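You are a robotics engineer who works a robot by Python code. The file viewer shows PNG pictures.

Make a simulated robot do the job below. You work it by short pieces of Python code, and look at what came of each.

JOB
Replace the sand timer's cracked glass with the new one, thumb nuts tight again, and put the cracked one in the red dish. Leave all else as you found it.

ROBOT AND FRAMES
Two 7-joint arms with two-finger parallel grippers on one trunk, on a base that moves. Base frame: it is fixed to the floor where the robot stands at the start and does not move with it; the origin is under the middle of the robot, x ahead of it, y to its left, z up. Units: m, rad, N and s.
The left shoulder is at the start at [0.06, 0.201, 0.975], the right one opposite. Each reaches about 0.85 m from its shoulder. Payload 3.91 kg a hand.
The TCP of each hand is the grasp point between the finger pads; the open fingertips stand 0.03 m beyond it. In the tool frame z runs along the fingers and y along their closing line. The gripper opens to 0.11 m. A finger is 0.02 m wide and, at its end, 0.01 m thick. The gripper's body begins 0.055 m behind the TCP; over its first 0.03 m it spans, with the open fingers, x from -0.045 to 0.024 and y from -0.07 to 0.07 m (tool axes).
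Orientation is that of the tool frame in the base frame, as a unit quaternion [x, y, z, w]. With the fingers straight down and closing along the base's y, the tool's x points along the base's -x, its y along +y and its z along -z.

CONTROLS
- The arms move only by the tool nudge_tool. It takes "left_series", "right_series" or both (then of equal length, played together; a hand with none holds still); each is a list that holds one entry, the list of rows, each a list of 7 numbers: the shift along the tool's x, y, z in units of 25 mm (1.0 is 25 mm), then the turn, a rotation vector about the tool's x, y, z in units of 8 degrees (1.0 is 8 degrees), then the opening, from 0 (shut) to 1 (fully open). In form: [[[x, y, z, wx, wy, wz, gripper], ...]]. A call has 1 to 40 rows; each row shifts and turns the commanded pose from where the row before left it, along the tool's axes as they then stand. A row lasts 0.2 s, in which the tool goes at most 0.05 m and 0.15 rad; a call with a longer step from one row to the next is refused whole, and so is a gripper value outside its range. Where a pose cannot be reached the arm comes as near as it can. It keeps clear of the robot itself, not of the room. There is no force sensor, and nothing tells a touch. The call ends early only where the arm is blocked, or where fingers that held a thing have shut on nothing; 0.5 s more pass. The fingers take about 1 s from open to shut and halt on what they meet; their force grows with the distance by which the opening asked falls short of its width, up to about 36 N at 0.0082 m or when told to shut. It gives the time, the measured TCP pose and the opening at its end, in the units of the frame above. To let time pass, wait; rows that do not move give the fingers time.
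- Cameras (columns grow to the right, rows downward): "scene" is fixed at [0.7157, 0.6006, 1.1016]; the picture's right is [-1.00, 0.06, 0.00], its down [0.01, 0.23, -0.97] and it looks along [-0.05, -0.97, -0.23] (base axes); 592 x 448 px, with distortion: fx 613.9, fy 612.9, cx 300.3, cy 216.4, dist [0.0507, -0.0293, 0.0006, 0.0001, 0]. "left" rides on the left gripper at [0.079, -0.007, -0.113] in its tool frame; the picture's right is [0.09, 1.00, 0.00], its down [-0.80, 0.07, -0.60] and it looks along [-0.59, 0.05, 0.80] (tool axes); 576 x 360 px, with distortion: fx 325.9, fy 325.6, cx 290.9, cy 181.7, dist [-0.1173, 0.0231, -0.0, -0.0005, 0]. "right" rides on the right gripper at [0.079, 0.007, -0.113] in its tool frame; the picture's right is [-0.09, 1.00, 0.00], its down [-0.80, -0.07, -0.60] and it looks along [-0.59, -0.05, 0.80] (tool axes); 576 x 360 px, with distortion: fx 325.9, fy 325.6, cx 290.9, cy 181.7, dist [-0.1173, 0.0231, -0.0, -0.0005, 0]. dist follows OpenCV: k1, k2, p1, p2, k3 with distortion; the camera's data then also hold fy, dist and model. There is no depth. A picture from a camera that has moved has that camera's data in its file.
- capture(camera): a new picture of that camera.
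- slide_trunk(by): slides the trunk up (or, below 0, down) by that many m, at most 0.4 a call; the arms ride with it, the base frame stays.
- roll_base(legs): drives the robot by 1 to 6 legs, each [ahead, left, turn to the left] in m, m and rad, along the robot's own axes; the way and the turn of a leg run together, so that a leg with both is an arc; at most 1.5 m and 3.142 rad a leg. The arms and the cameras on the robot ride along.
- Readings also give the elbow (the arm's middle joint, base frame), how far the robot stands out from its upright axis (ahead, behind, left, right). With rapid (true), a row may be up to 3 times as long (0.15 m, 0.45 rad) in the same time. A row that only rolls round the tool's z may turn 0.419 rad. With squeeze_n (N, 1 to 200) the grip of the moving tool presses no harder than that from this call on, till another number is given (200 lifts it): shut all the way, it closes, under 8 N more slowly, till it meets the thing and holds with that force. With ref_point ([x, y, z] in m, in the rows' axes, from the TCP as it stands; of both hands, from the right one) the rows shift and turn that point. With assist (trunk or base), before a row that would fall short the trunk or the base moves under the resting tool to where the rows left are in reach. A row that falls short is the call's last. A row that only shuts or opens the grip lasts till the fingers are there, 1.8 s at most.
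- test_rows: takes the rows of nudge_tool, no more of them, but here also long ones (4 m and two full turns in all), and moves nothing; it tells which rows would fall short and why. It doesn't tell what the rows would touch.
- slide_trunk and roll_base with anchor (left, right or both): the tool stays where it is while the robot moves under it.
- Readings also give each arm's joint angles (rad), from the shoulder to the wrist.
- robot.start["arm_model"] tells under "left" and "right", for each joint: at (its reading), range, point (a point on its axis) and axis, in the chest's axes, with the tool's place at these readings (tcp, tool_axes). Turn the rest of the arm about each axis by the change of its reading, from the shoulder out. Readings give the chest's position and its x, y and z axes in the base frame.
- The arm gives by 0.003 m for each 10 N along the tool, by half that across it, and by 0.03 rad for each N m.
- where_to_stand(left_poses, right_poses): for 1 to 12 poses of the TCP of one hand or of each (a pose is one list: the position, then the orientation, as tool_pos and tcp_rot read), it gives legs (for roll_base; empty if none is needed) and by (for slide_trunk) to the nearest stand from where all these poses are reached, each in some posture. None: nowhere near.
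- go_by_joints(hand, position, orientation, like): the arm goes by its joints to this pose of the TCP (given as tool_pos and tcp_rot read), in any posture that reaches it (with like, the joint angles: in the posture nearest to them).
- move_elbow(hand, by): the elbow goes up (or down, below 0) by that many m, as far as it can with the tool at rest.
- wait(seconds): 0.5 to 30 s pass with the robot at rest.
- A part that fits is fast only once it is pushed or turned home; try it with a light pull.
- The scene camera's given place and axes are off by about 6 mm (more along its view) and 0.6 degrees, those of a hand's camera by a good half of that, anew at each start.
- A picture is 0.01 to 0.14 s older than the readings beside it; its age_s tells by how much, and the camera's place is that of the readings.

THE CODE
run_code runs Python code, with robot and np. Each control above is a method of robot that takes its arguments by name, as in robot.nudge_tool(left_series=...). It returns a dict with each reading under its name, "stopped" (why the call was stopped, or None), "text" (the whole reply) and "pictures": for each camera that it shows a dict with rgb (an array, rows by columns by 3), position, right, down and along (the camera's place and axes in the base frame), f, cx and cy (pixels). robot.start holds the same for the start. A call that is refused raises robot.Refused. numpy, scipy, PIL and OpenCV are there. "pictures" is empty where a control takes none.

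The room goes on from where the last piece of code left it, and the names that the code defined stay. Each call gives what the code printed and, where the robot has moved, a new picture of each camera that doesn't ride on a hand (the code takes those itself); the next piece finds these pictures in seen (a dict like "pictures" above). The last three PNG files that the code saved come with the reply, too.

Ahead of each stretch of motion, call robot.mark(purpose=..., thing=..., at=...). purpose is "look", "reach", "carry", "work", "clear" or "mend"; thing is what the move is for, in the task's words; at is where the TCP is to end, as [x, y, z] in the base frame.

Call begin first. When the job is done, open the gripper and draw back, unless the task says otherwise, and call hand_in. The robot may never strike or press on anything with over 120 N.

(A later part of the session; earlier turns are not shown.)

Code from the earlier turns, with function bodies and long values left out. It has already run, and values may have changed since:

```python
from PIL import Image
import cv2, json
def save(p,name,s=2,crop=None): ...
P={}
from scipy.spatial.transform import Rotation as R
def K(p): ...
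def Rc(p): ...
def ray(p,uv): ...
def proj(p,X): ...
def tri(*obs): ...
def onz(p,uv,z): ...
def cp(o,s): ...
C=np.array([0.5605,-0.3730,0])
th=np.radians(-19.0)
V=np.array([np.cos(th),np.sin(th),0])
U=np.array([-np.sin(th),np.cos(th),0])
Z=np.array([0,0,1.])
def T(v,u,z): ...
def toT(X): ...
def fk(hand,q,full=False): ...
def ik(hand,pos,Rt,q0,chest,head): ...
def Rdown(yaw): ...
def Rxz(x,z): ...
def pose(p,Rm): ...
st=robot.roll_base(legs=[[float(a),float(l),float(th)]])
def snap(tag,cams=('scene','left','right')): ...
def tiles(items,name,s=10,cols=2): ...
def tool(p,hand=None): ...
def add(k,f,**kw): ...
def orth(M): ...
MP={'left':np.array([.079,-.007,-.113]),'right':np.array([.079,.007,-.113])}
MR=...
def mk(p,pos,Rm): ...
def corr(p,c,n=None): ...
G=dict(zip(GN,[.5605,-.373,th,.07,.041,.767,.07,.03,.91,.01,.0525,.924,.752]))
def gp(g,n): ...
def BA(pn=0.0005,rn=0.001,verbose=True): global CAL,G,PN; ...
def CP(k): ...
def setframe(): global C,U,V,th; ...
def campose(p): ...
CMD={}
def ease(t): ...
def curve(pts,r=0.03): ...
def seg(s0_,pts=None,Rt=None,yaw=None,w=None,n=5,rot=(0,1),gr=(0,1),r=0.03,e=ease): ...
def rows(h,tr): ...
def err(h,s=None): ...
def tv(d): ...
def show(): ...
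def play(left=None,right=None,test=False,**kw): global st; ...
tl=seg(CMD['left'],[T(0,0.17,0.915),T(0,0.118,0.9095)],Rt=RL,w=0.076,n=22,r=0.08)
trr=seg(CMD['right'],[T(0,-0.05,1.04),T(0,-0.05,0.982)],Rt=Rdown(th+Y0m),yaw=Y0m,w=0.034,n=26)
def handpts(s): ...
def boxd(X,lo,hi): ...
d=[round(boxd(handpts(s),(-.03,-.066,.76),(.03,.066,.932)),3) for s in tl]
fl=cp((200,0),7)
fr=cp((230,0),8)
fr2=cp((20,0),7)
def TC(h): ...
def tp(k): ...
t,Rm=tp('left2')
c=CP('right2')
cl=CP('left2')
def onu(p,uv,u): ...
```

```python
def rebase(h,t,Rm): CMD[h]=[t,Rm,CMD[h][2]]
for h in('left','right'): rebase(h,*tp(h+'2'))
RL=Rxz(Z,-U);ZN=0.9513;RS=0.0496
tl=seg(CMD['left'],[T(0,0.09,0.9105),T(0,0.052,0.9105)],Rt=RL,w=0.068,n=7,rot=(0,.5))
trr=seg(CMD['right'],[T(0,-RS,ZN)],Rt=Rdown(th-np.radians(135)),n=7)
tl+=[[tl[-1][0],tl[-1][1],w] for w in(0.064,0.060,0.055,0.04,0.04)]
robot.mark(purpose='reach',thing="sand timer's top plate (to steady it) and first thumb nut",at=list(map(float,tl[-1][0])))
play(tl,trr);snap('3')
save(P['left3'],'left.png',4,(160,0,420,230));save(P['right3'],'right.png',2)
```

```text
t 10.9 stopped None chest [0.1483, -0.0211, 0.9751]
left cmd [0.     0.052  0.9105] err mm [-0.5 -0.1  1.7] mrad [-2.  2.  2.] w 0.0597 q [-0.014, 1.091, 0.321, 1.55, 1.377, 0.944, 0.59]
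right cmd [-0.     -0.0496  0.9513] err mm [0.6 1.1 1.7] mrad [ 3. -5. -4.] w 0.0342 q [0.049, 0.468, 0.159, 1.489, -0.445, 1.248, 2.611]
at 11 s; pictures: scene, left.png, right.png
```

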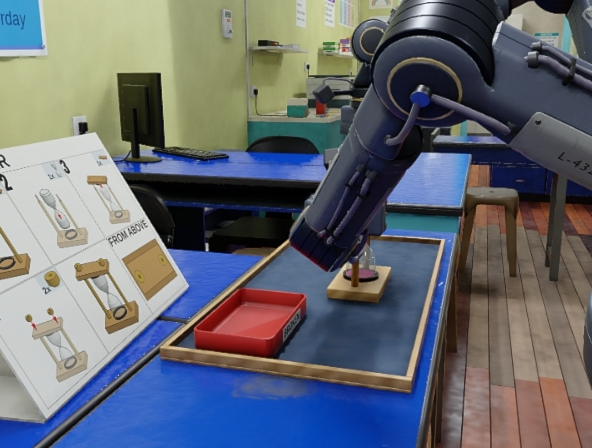

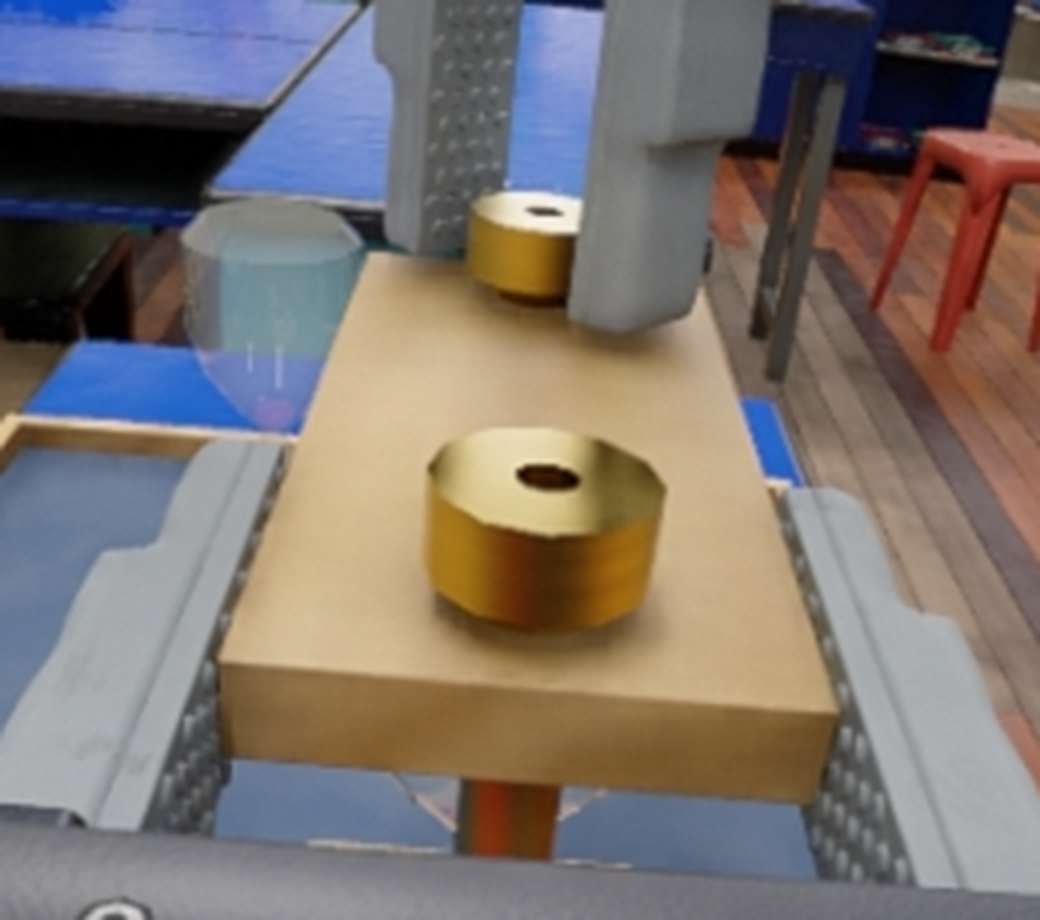

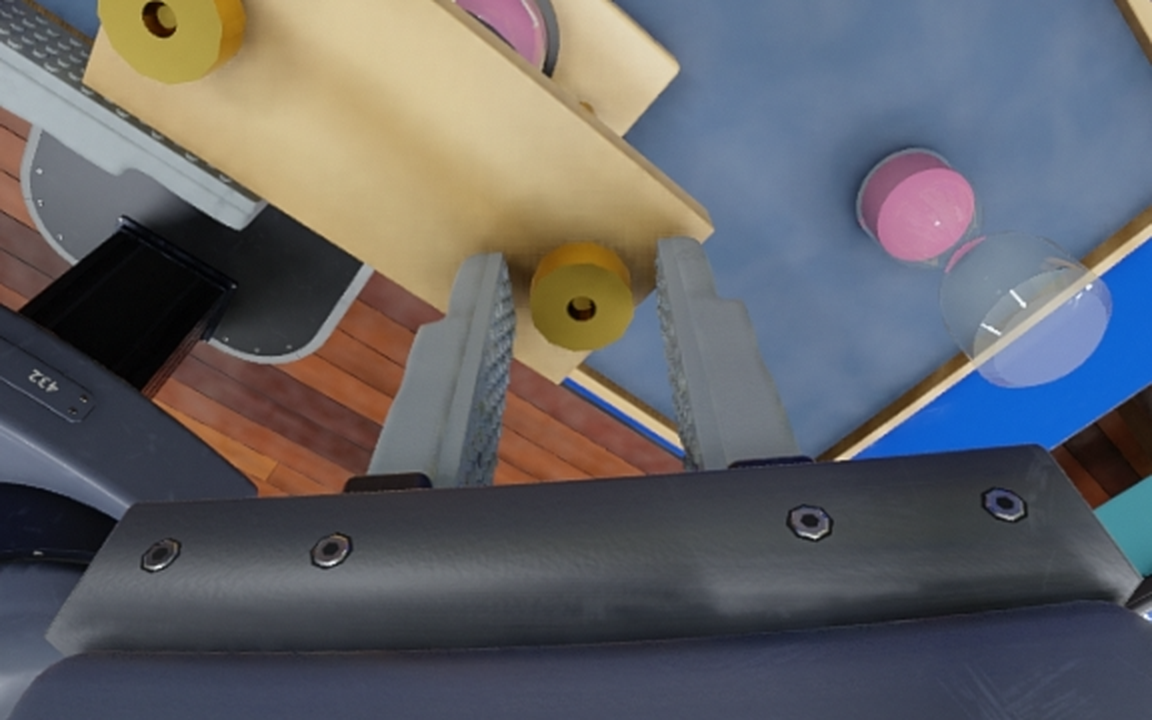

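```python
def ov(k,name,crop,s=6,pts=(),lines=(),c=None):
    c=c or CP(k);im=np.array(Image.fromarray(P[k]['rgb']).crop(crop).resize(((crop[2]-crop[0])*s,(crop[3]-crop[1])*s),Image.BICUBIC))
    f=lambda X:((proj(c,X)-crop[:2]+.5)*s-.5)
    if len(pts):
        for q in f(pts): cv2.drawMarker(im,tuple(int(round(a)) for a in np.clip(q,-9999,9999)),(255,0,0),cv2.MARKER_CROSS,12,1)
    for l in lines: cv2.polylines(im,[np.clip(f(l),-9999,9999).round().astype(np.int32)],False,(0,255,0),1,cv2.LINE_AA)
    Image.fromarray(im).save(name)
def circ(c,r,n=48): return [np.array(c)+r*(np.cos(a)*V+np.sin(a)*U) for a in np.linspace(0,2*np.pi,n+1)]
ALL=[a+b+c for a in 'btT' for b in 'nf' for c in 'pm']+['nutp','nutm']
mp=[gp(G,n) for n in ALL]
ov('left3','a.png',(200,30,380,210),6,mp,[circ(gp(G,'nutp'),.012,12),circ(gp(G,'nutm'),.012,12)])
ov('right3','b.png',(230,20,380,200),7,mp,[circ(gp(G,'nutm'),.012,12)])
ov('right3','c.png',(20,0,160,120),7,mp,[circ(gp(G,'nutp'),.012,12)])
for h in('left','right'):
    t,Rm=tp(h+'3');print(h,toT(t),toT(CMD[h][0]),tv(R.from_matrix(Rm@CMD[h][1].T).as_rotvec()))
```

```text
left [0.0009 0.0502 0.9122] [0.     0.052  0.9105] [-0.0033  0.003   0.0026]
right [ 0.0015 -0.0487  0.9522] [-0.     -0.0496  0.9513] [ 0.0026 -0.0074 -0.0034]
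at 11 s; pictures: a.png, b.png, c.png
```

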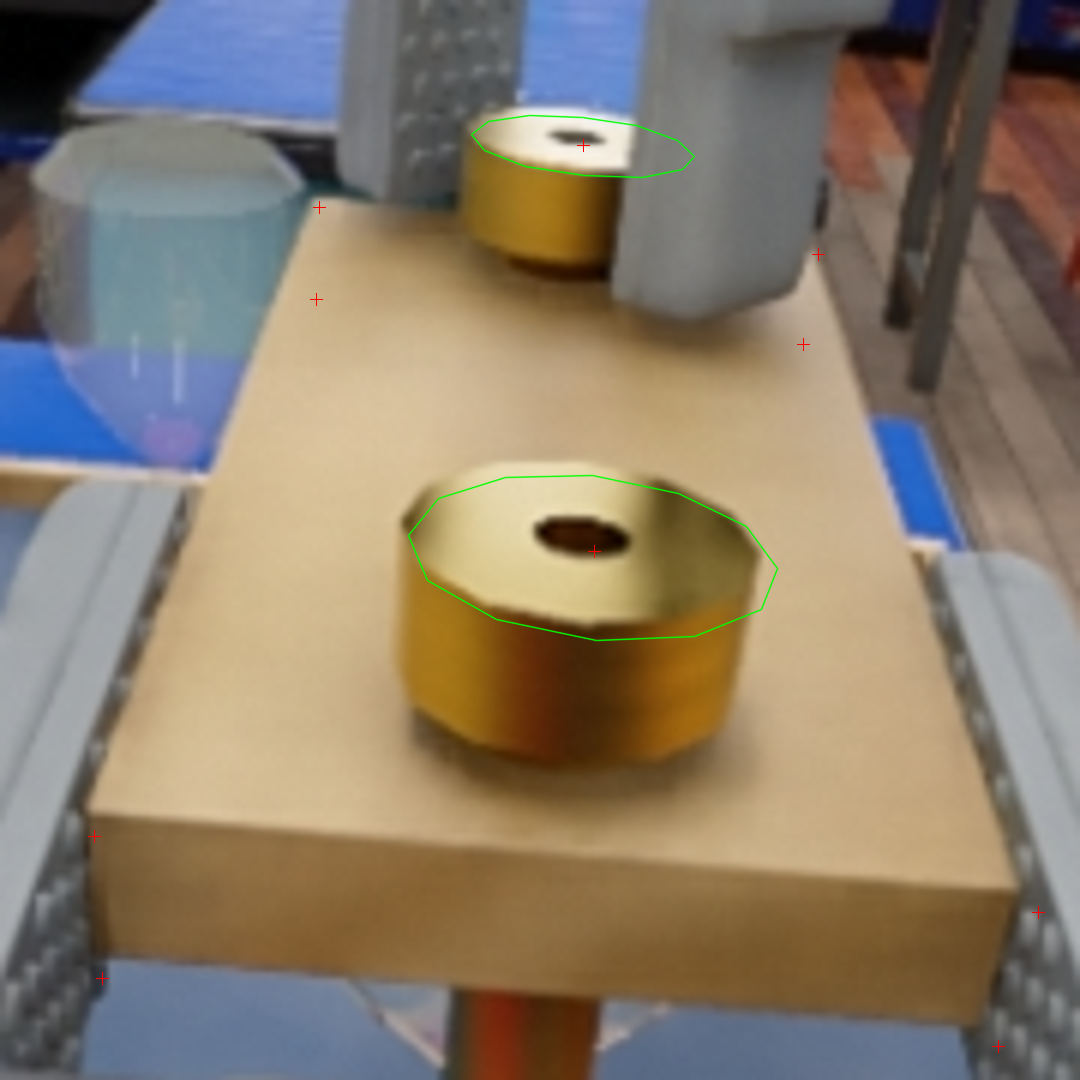

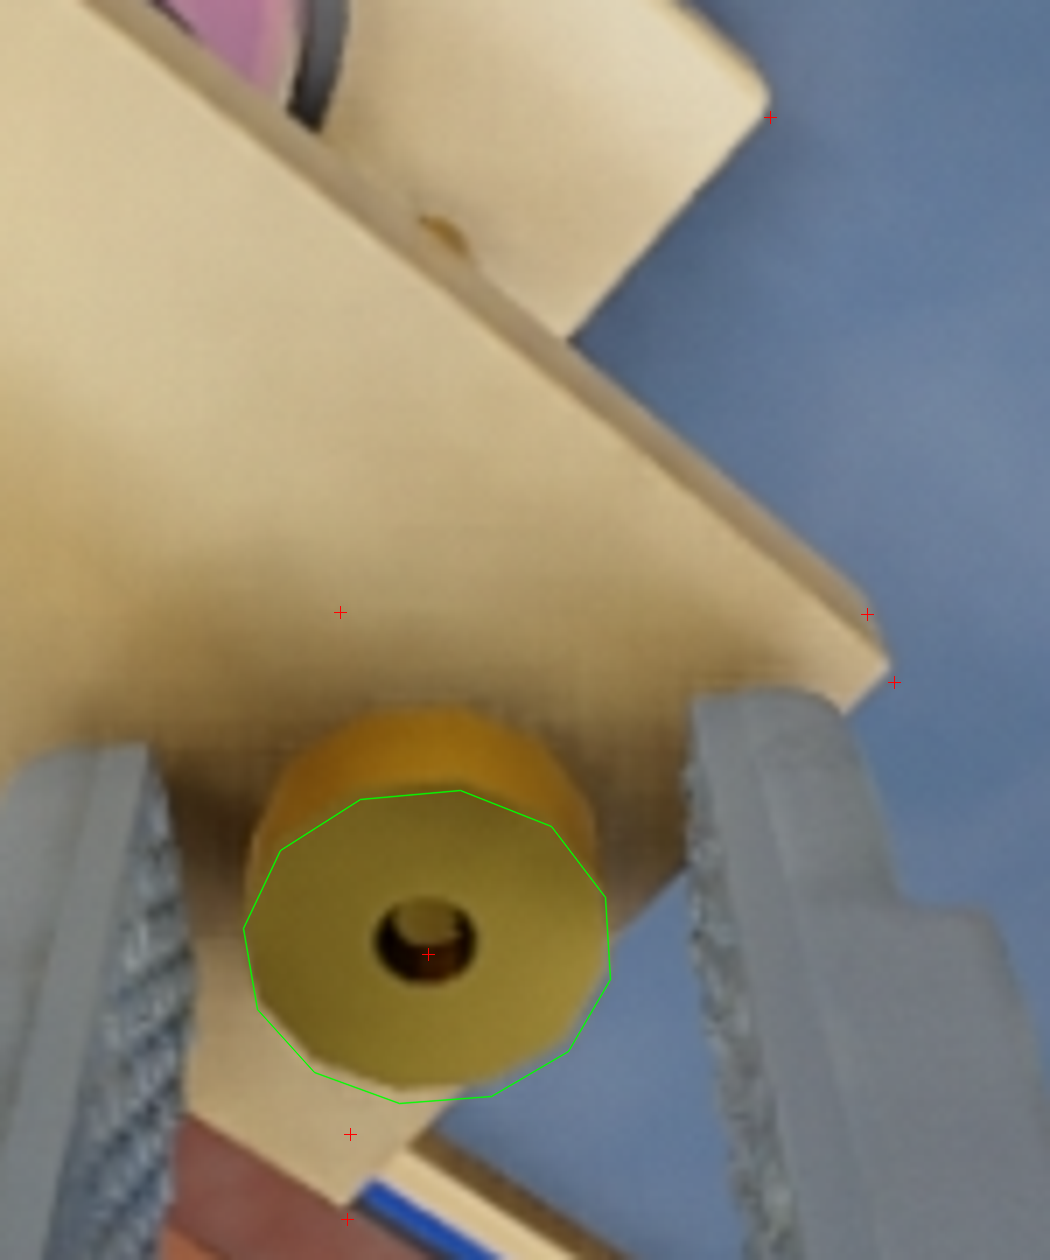

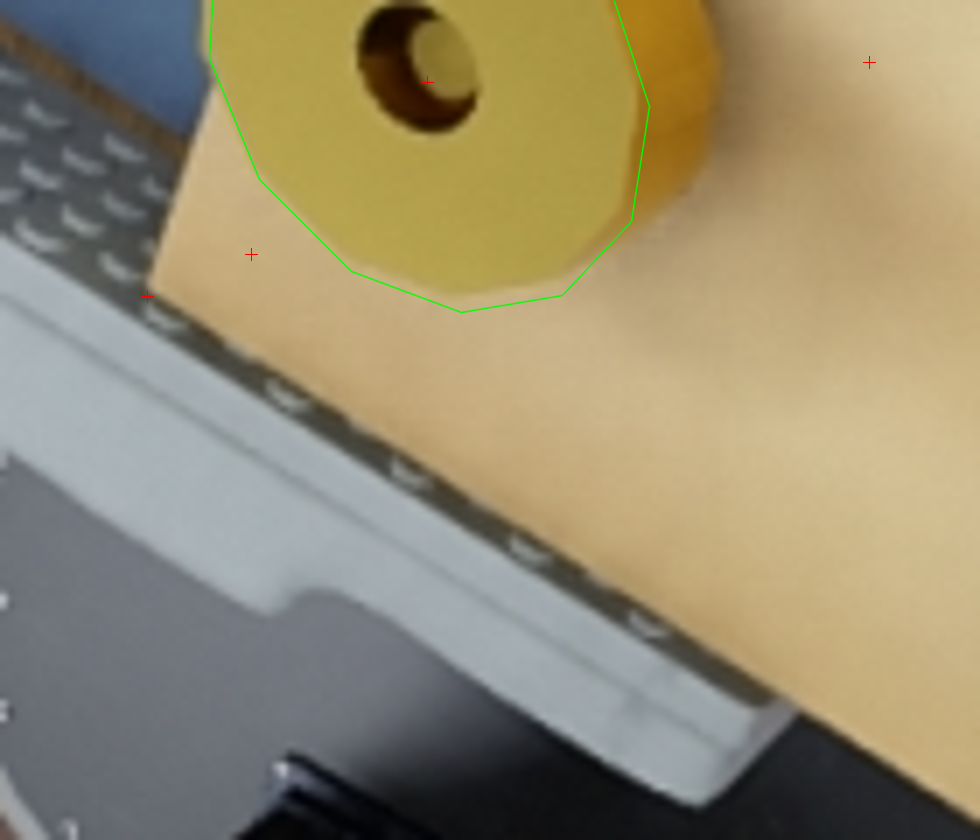

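```python
fl=cp((200,30),6);fr=cp((230,20),7);fr2=cp((20,0),7)
add('left3',fl,tfm=(312,197),tfp=(90,811),tnp=(1017,889),Tfp=(99,953),Tnp=(978,1025),nutm=(577,137),nutp=(581,536))
add('right3',fr,bfm=(772,104),tfm=(891,666),Tfm=(866,598),nutm=(425,940),tnm=(343,1207))
add('right3',fr2,nutp=(418,67),tnp=(147,287))
BA(pn=0.0007,rn=0.0012);setframe()
for h in('left','right'):
    t,Rm=tp(h+'3');print(h,toT(t),toT(CMD[h][0]),tv(R.from_matrix(Rm@CMD[h][1].T).as_rotvec()),PN[h+'3'])
t,Rm=tp('right3');print('nut in tool',Rm.T@(gp(G,'nutm')-t))
print(robot.test_rows(right_series=[[[0,0,0,0,0,-315/8/15,0]]*15])['text'])
```

```text
cost 34.57587315338285 147
{'cx': (0.5575, 0.0003), 'cy': (-0.3669, 0.0004), 'yaw': (-0.3393, 0.0015), 'bl': (0.0691, 0.0002), 'bw': (0.041, 0.0002), 'bz': (0.7757, 0.0007), 'tl': (0.0656, 0.0002), 'tw': (0.0296, 0.0001), 'tz': (0.919, 0.0004), 'tt': (0.0113, 0.0002), 'rs': (0.0496, 0.0002), 'nz': (0.9331, 0.0004), 'fz': (0.7611, 0.0009)}
{'scene': array([ 0.0061, -0.0063, -0.0063,  0.0023, -0.0021,  0.0072]), 'left': array([ 0.0004,  0.0024,  0.0001, -0.0028, -0.0047, -0.0049]), 'right': array([ 0.0004, -0.0021,  0.0077, -0.0031, -0.0027,  0.0062])}
[]
[ 1.2 -0.3  0.1 -0.7  0.3 -0.  -0.1  0.5 -0.1  0.5  0.8  0.3  0.8 -0.6 -0.8 -0.2 -0.9 -0.7  0.3 -0.4  0.6 -0.2 -0.8 -0.5 -1.2 -0. ]
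left [0.0001 0.052  0.9119] [-0.0002  0.0523  0.9105] [-0.0027  0.0035  0.0026] [-0.      0.0016 -0.0002  0.0008  0.0003 -0.    ]
right [ 0.001  -0.0491  0.9526] [-0.0003 -0.0493  0.9513] [ 0.0022 -0.0067 -0.0038] [-0.0004 -0.0007  0.0003 -0.0002  0.0008 -0.0005]
nut in tool [-0.0012 -0.0004  0.0195]
every row is in reach
at 11 s; pictures: scene
```

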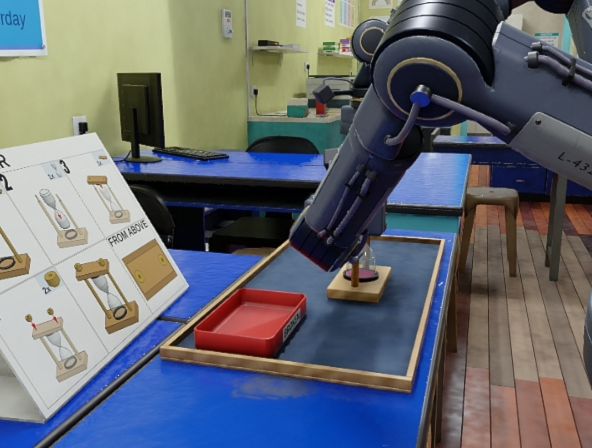

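```python
def prebase(h,t,Rm,a=0.5,b=0.5):
    p,R0,w=CMD[h];CMD[h]=[p+a*(t-p),R.from_rotvec(b*R.from_matrix(Rm@R0.T).as_rotvec()).as_matrix()@R0,w]
prebase('right',*tp('right3'),0.7,0.5);prebase('left',*tp('left3'))
def roll(s,deg,dz=0,w=None,first=(0.2,),last=(0.2,),to=None):
    p,Rm,w0=s;a=abs(np.radians(deg));mid=a-sum(first)-sum(last);n=int(np.ceil(mid/0.415))
    steps=np.cumsum(list(first)+[mid/n]*n+list(last));d=Z*dz if to is None else to-p
    return [[p+d*x/a,Rm@R.from_rotvec([0,0,-np.sign(deg)*x]).as_matrix(),w0 if w is None else w] for x in steps]
def grip(s,w): return [[s[0],s[1],w]]
def yawof(h='right'):
    x=-CMD[h][1][:,0];return np.degrees(np.arctan2(x@U,x@V))
tr=[[T(0,-RS,ZN),Rdown(th-np.radians(135)),0.028]]
tr+=grip(tr[-1],0.013)
tr+=roll(tr[-1],315,dz=0.0012,first=(0.1,0.25))
robot.mark(purpose='work',thing='first thumb nut (unscrew)',at=list(map(float,tr[-1][0])))
play(right=tr);snap('4')
ov('left4','a.png',(200,30,380,210),6,mp,[circ(gp(G,'nutm'),.012,12)],c=CP('left3'));save(P['right4'],'right.png',2)
```

```text
t 14.9 stopped None chest [0.1468, -0.021, 0.975]
left cmd [-0.0001  0.0522  0.9112] err mm [-1.1  0.1  0.9] mrad [-2.  4.  5.] w 0.0597 q [-0.012, 1.091, 0.323, 1.555, 1.382, 0.939, 0.585]
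right cmd [-0.     -0.0496  0.9525] err mm [-0.5  0.6 -0.1] mrad [ 0. -2. -0.] w 0.0229 q [0.635, 0.731, 1.148, 1.489, -0.97, 1.548, -2.546]
at 15 s; pictures: scene, a.png, right.png
```

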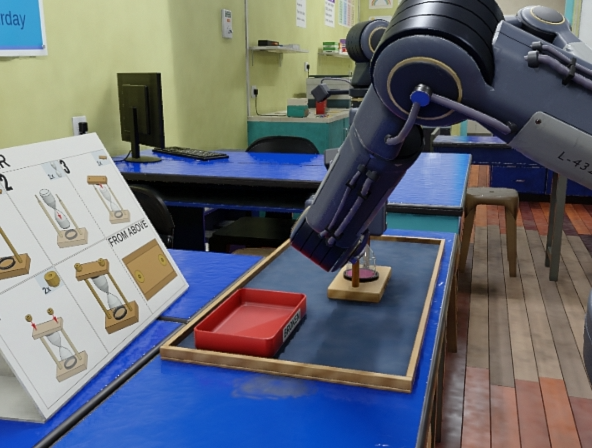

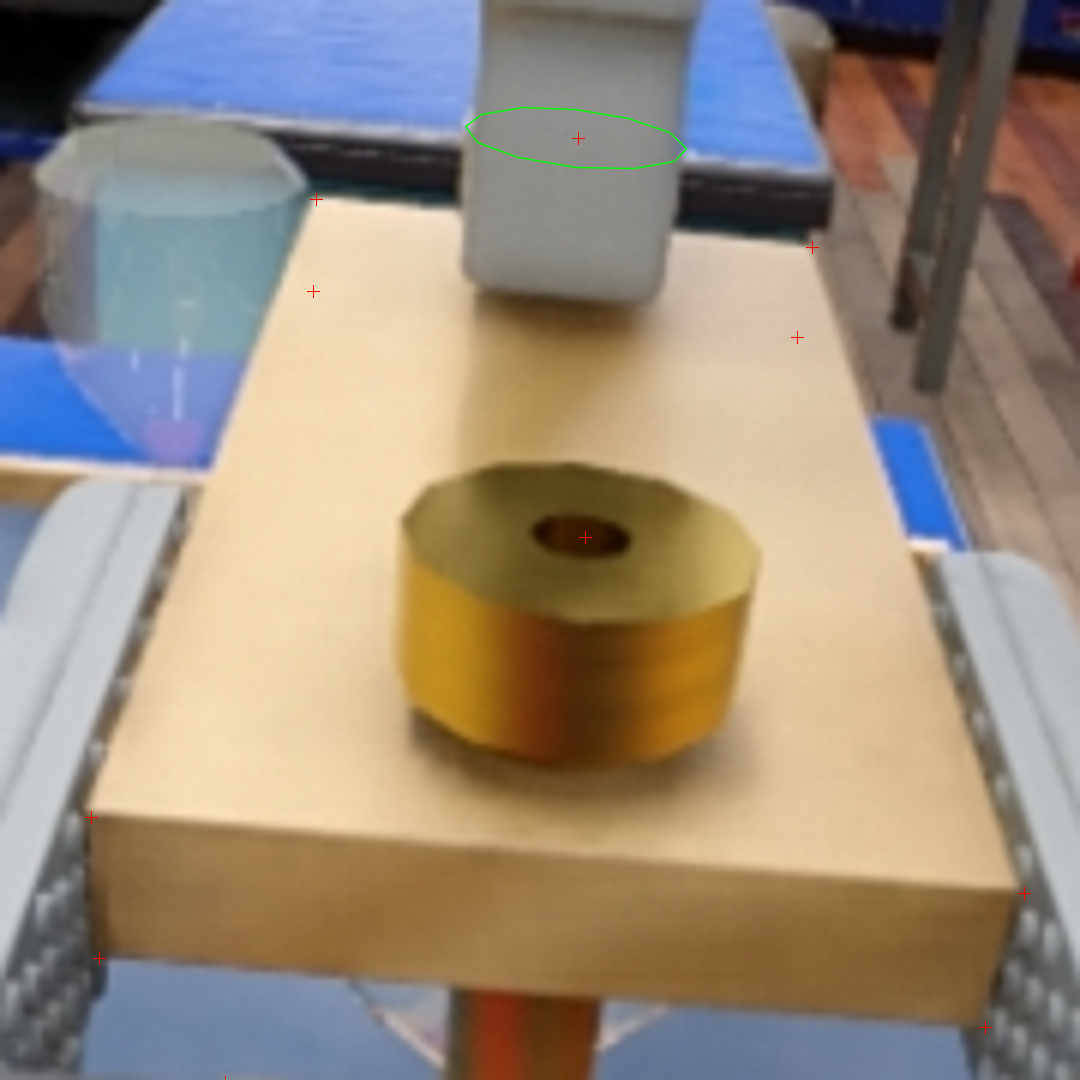

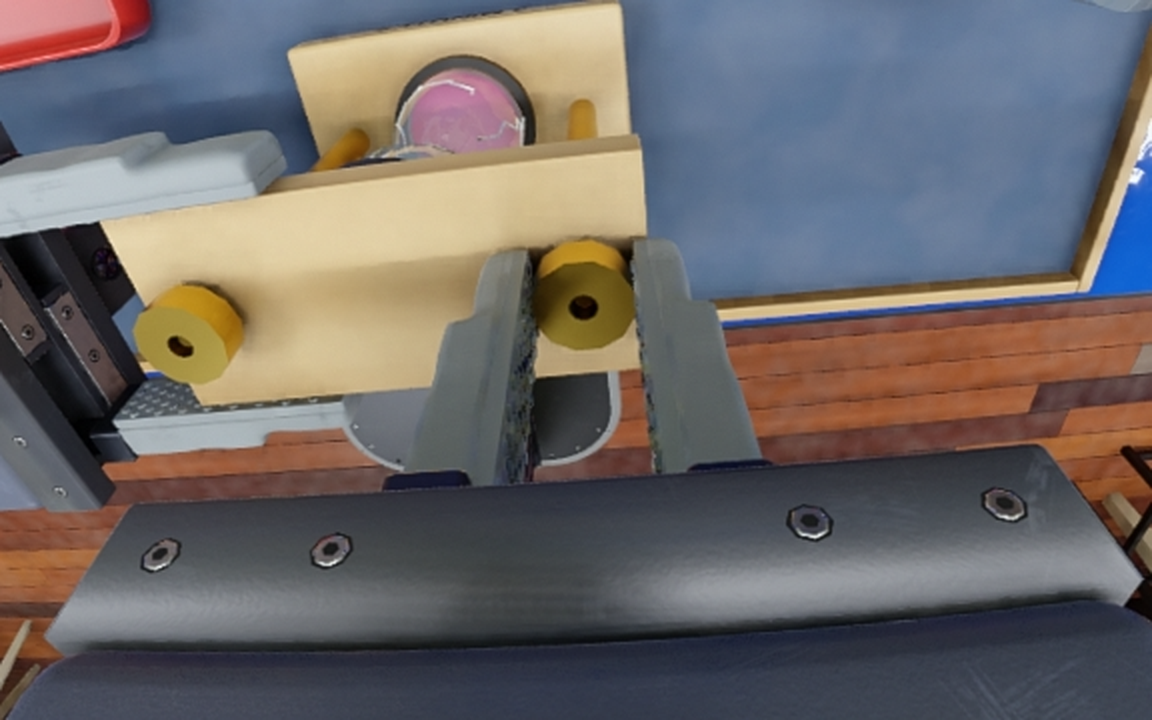

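```python
print(st['right_elbow'],toT(st['right_elbow']))
mp=[gp(G,n) for n in ALL]
ov('right4','a.png',(235,0,345,200),7,mp)
ov('right4','b.png',(40,10,170,210),7,mp)
tiles([(P['right3'],(260,115,322,180)),(P['right4'],(260,115,322,180))],'c.png',11)
```

```text
[0.2379, -0.49, 1.1643] [-0.2604 -0.2225  1.1643]
at 15 s; pictures: a.png, b.png, c.png
```

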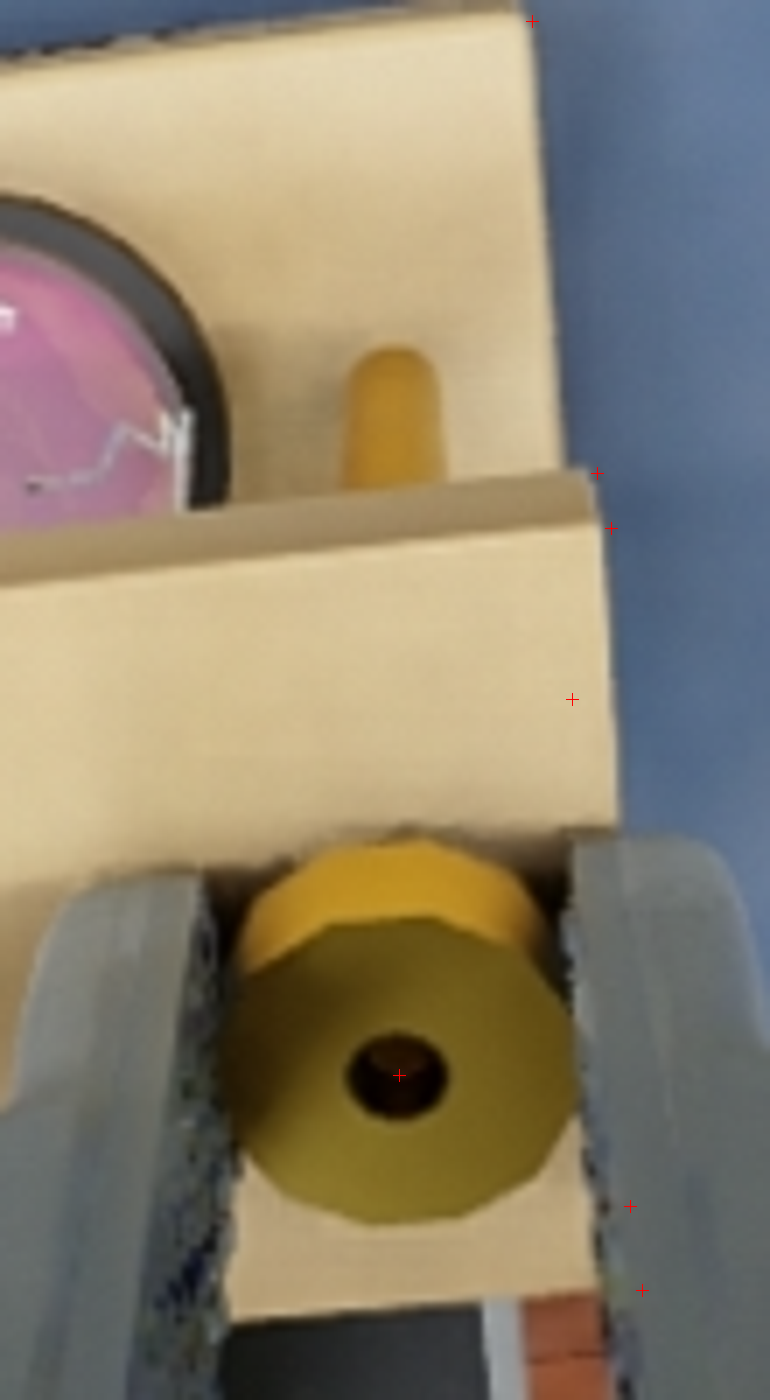

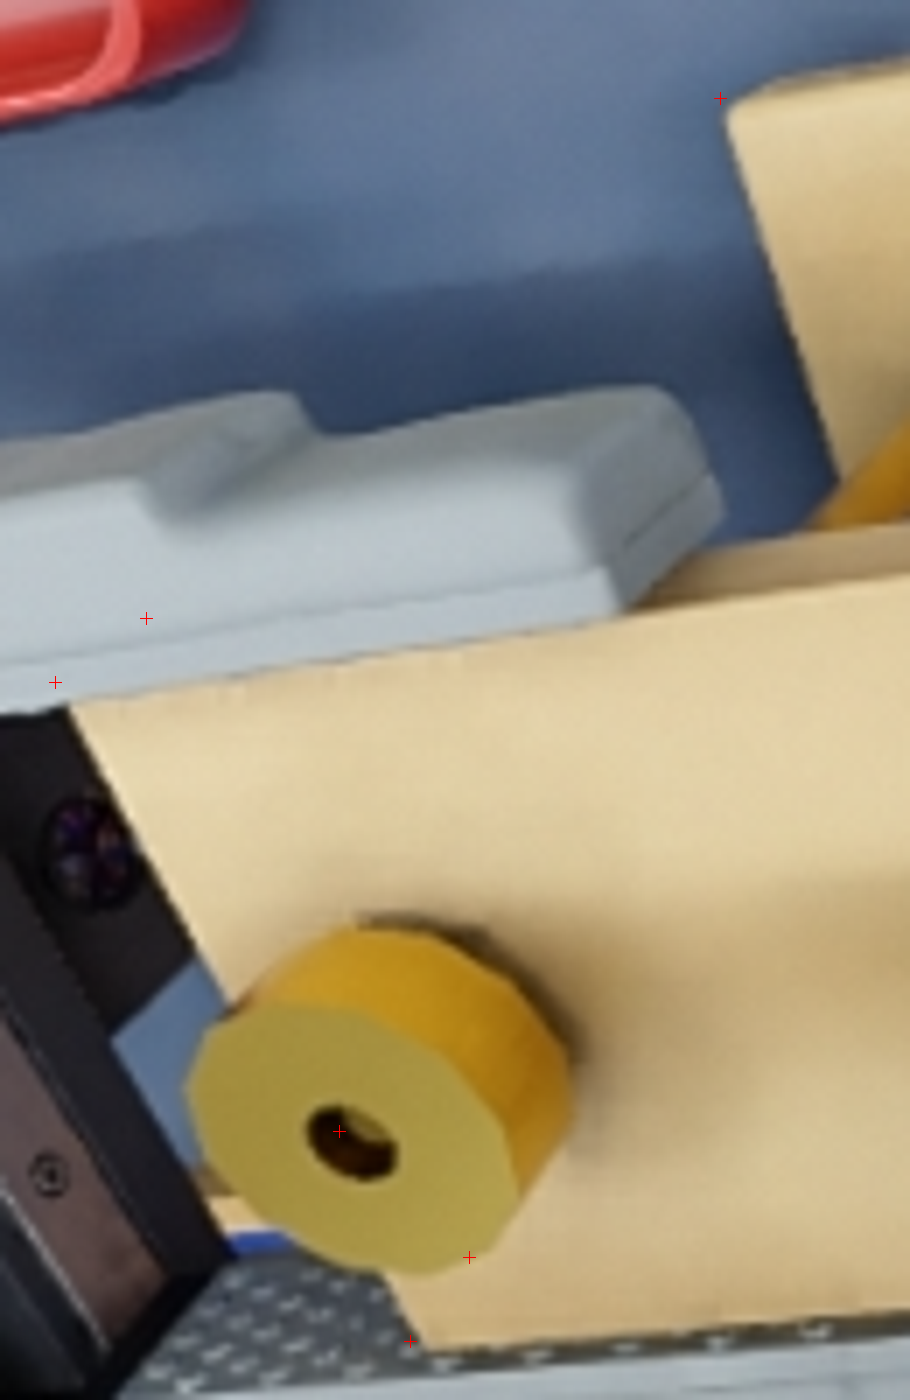

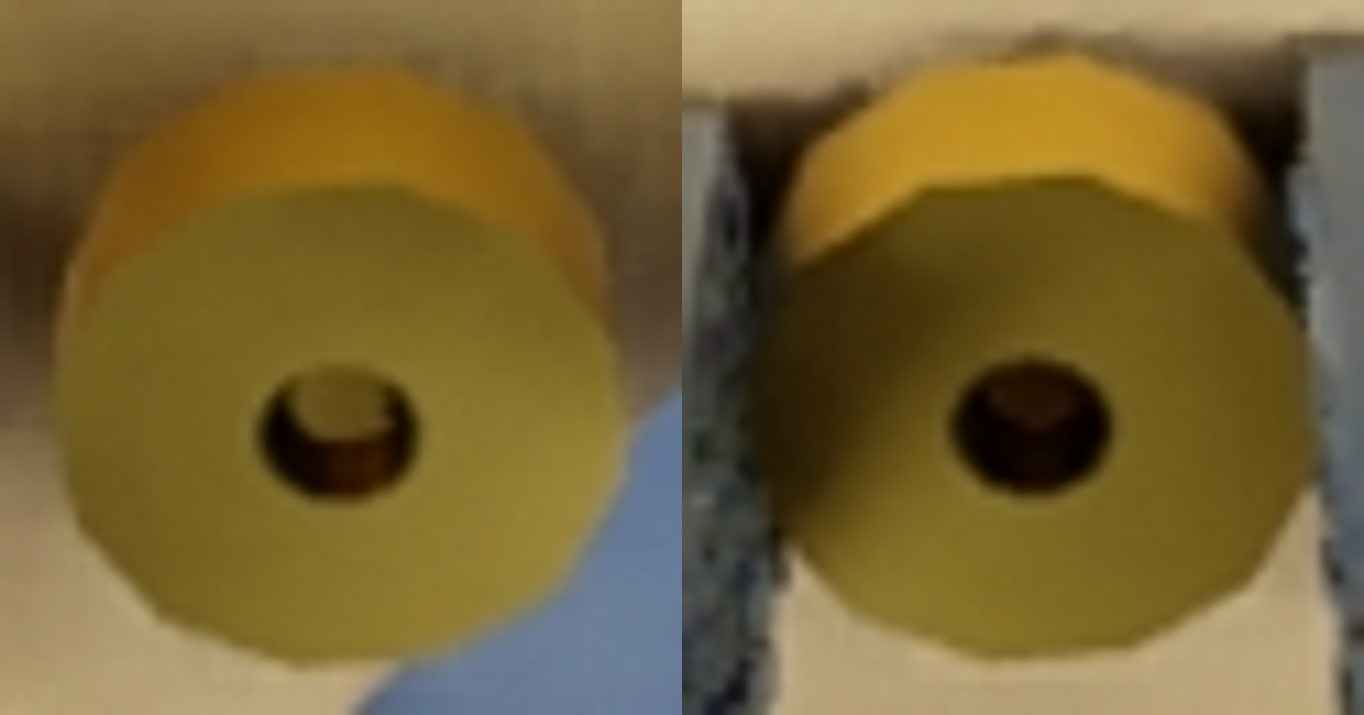

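```python
fr=cp((235,0),7);fr2=cp((40,10),7)
add('right4',fr,bfm=(527,12),tfm=(600,520),Tfm=(588,467));add('right4',fr2,bfp=(724,109),nutp=(352,1142),tnp=(424,1351))
tr=grip(CMD['right'],0.032)
tr+=roll(tr[-1],-300)
play(right=tr);snap('5')
CL3=CP('left3')
def nutview(tags,name='a.png',crop=(255,25,340,95),s=8,cols=2): tiles([(P['left'+t],crop) for t in tags],name,s,cols)
nutview(['3','5','4']);tiles([(P['right3'],(260,115,322,180)),(P['right5'],(260,115,322,180))],'c.png',11)
print(proj(CL3,[T(0,-RS,.933),T(0,-RS,.934)]))
```

```text
t 18.8 stopped None chest [0.1468, -0.0209, 0.9747]
left cmd [-0.0001  0.0522  0.9112] err mm [-1.2  0.2  0.9] mrad [-2.  4.  5.] w 0.0597 q [-0.014, 1.091, 0.323, 1.555, 1.382, 0.941, 0.586]
right cmd [-0.     -0.0496  0.9525] err mm [-1.2 -1.2  0.4] mrad [-2. -4. -4.] w 0.0316 q [0.084, 0.469, 0.208, 1.491, -0.469, 1.258, 2.363]
[[295.4735  52.5866]
 [295.6285  51.0385]]
at 19 s; pictures: scene, a.png, c.png
```

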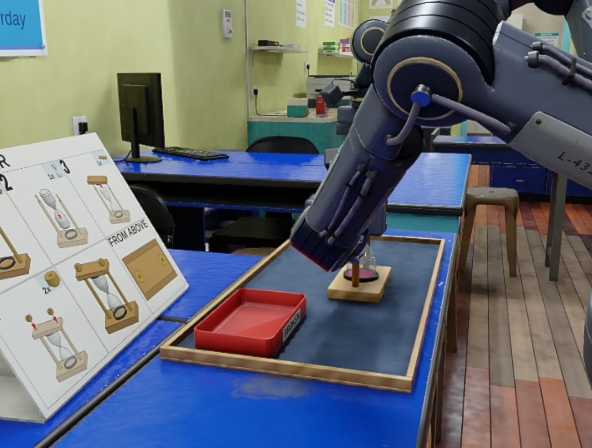

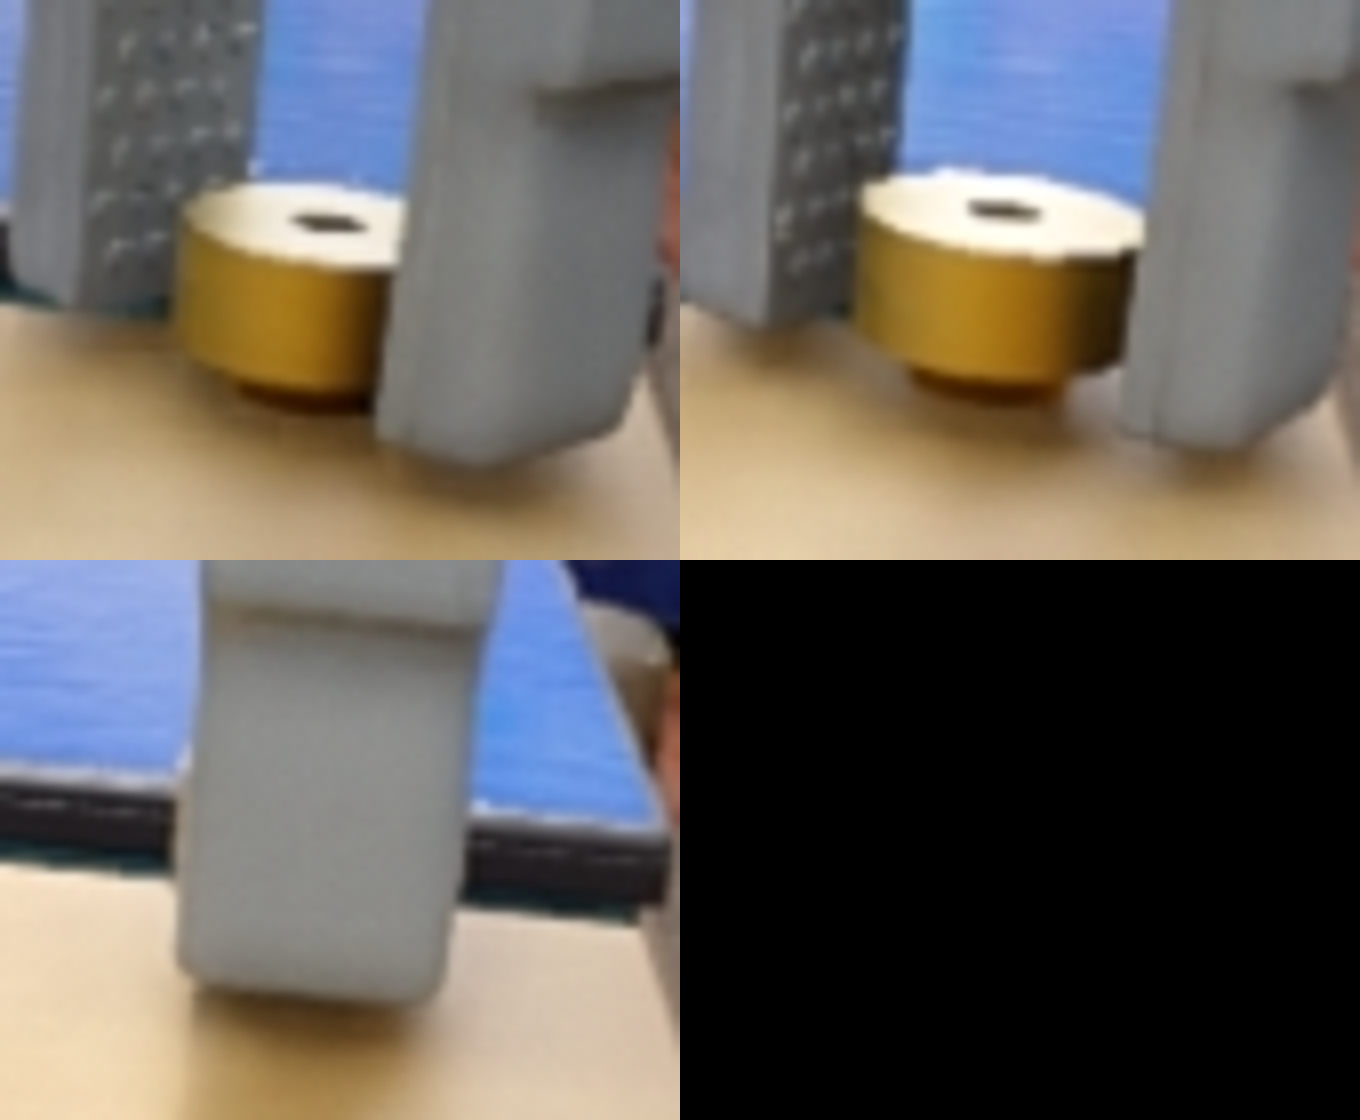

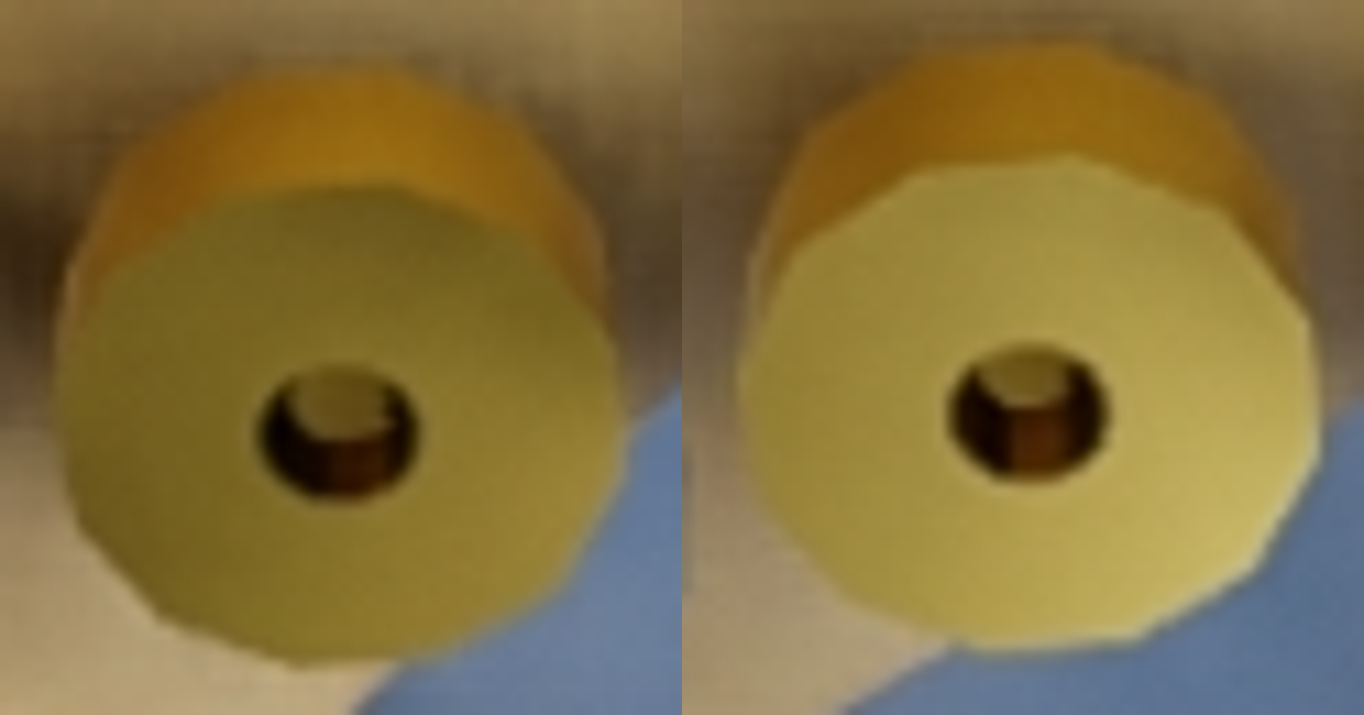

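```python
TURN={'m':315}
tr=grip(CMD['right'],0.013);tr+=roll(tr[-1],285,dz=0.0008+0.0012);TURN['m']+=285
play(right=tr);snap('6')
def shift(a,b,box):
    A=cv2.cvtColor(P[a]['rgb'],cv2.COLOR_RGB2GRAY).astype(np.float32);B=cv2.cvtColor(P[b]['rgb'],cv2.COLOR_RGB2GRAY).astype(np.float32)
    x0,y0,x1,y1=box;W=np.array([[1,0,x0],[0,1,y0]],np.float32)
    try: cc,W=cv2.findTransformECC(A[y0:y1,x0:x1],B,W,cv2.MOTION_TRANSLATION,(3,100,1e-6),None,3)
    except Exception as e: return None
    return (W[:,2]-[x0,y0]).round(2),round(cc,3)
def mon(t,ref='3'): print('left bg',shift('left'+ref,'left'+t,(60,10,200,130)),'scene base',shift('scene'+ref,'scene'+t,(322,280,396,306)))
mon('4');mon('5');mon('6')
nutview(['5','6']);tiles([(P['right5'],(260,115,322,180)),(P['right6'],(260,115,322,180))],'c.png',11)
```

```text
t 22.8 stopped None chest [0.1486, -0.0211, 0.9742]
left cmd [-0.0001  0.0522  0.9112] err mm [-1.5 -1.   1.2] mrad [-1.  5. 10.] w 0.0597 q [-0.012, 1.091, 0.325, 1.557, 1.388, 0.937, 0.583]
right cmd [-0.     -0.0496  0.9545] err mm [-1.9  0.2 -1.6] mrad [0. 0. 4.] w 0.0214 q [0.618, 0.707, 1.11, 1.487, -0.942, 1.532, -2.302]
left bg (array([ 0.73, -0.48]), 0.998) scene base (array([0.55, 0.1 ]), 0.997)
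left bg (array([ 0.42, -0.27]), 0.999) scene base (array([0.56, 0.13]), 0.998)
left bg (array([ 1.08, -0.79]), 0.998) scene base (array([ 0.82, -0.07]), 0.997)
at 23 s; pictures: scene, a.png, c.png
```

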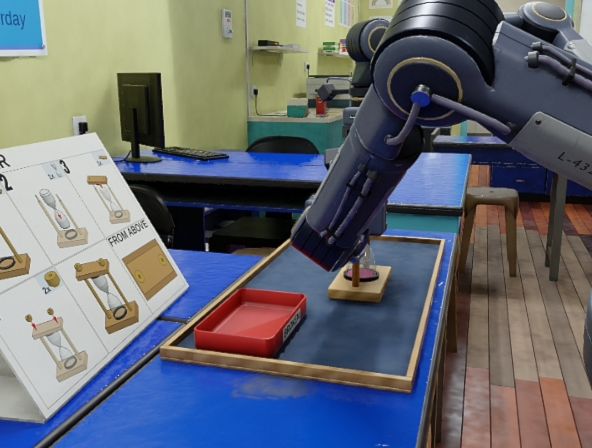

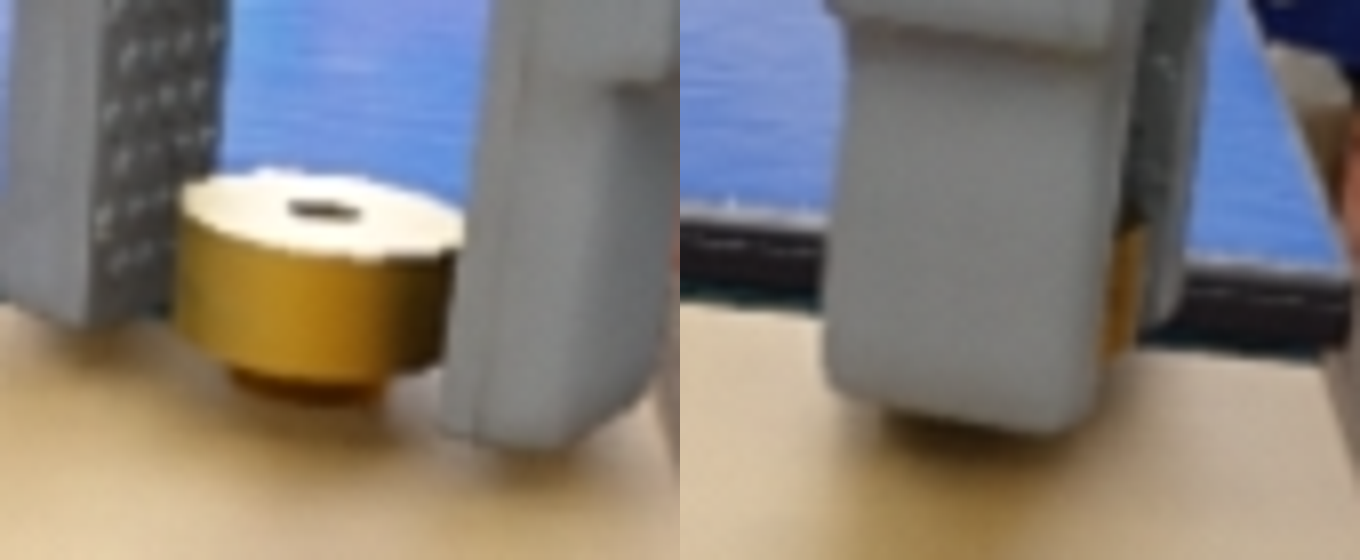

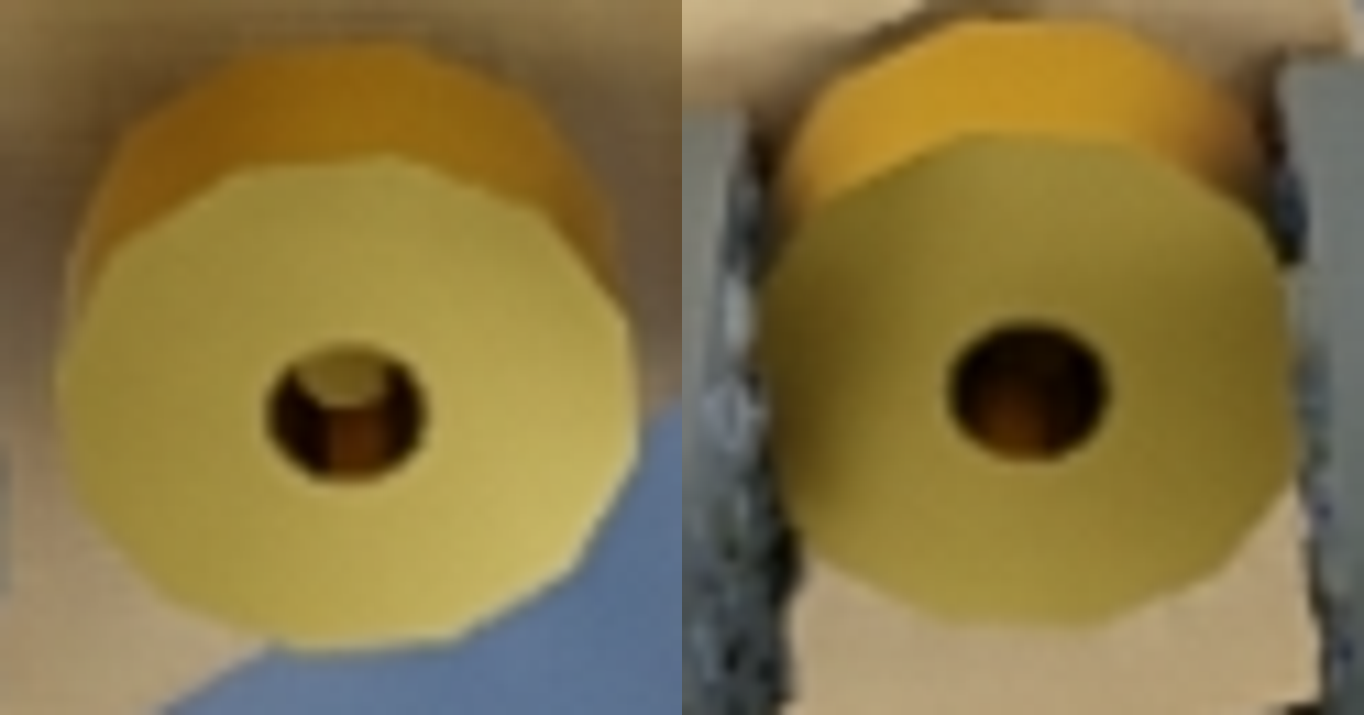

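```python
def boost(k,g=0.45): return {'rgb':(255*(P[k]['rgb']/255.)**g).astype(np.uint8)}
tiles([(boost('right'+t),(278,138,305,165)) for t in '3456'],'c.png',18)
def nutl(u,z): return [circ(T(0,u,z),.0119,24),circ(T(0,u,z-.010),.0119,24)]
ov('left6','a.png',(255,20,340,95),12,[],nutl(-RS,.9331+.002),c=CL3)
save(P['right6'],'right.png',2)
```

```text
at 23 s; pictures: c.png, a.png, right.png
```

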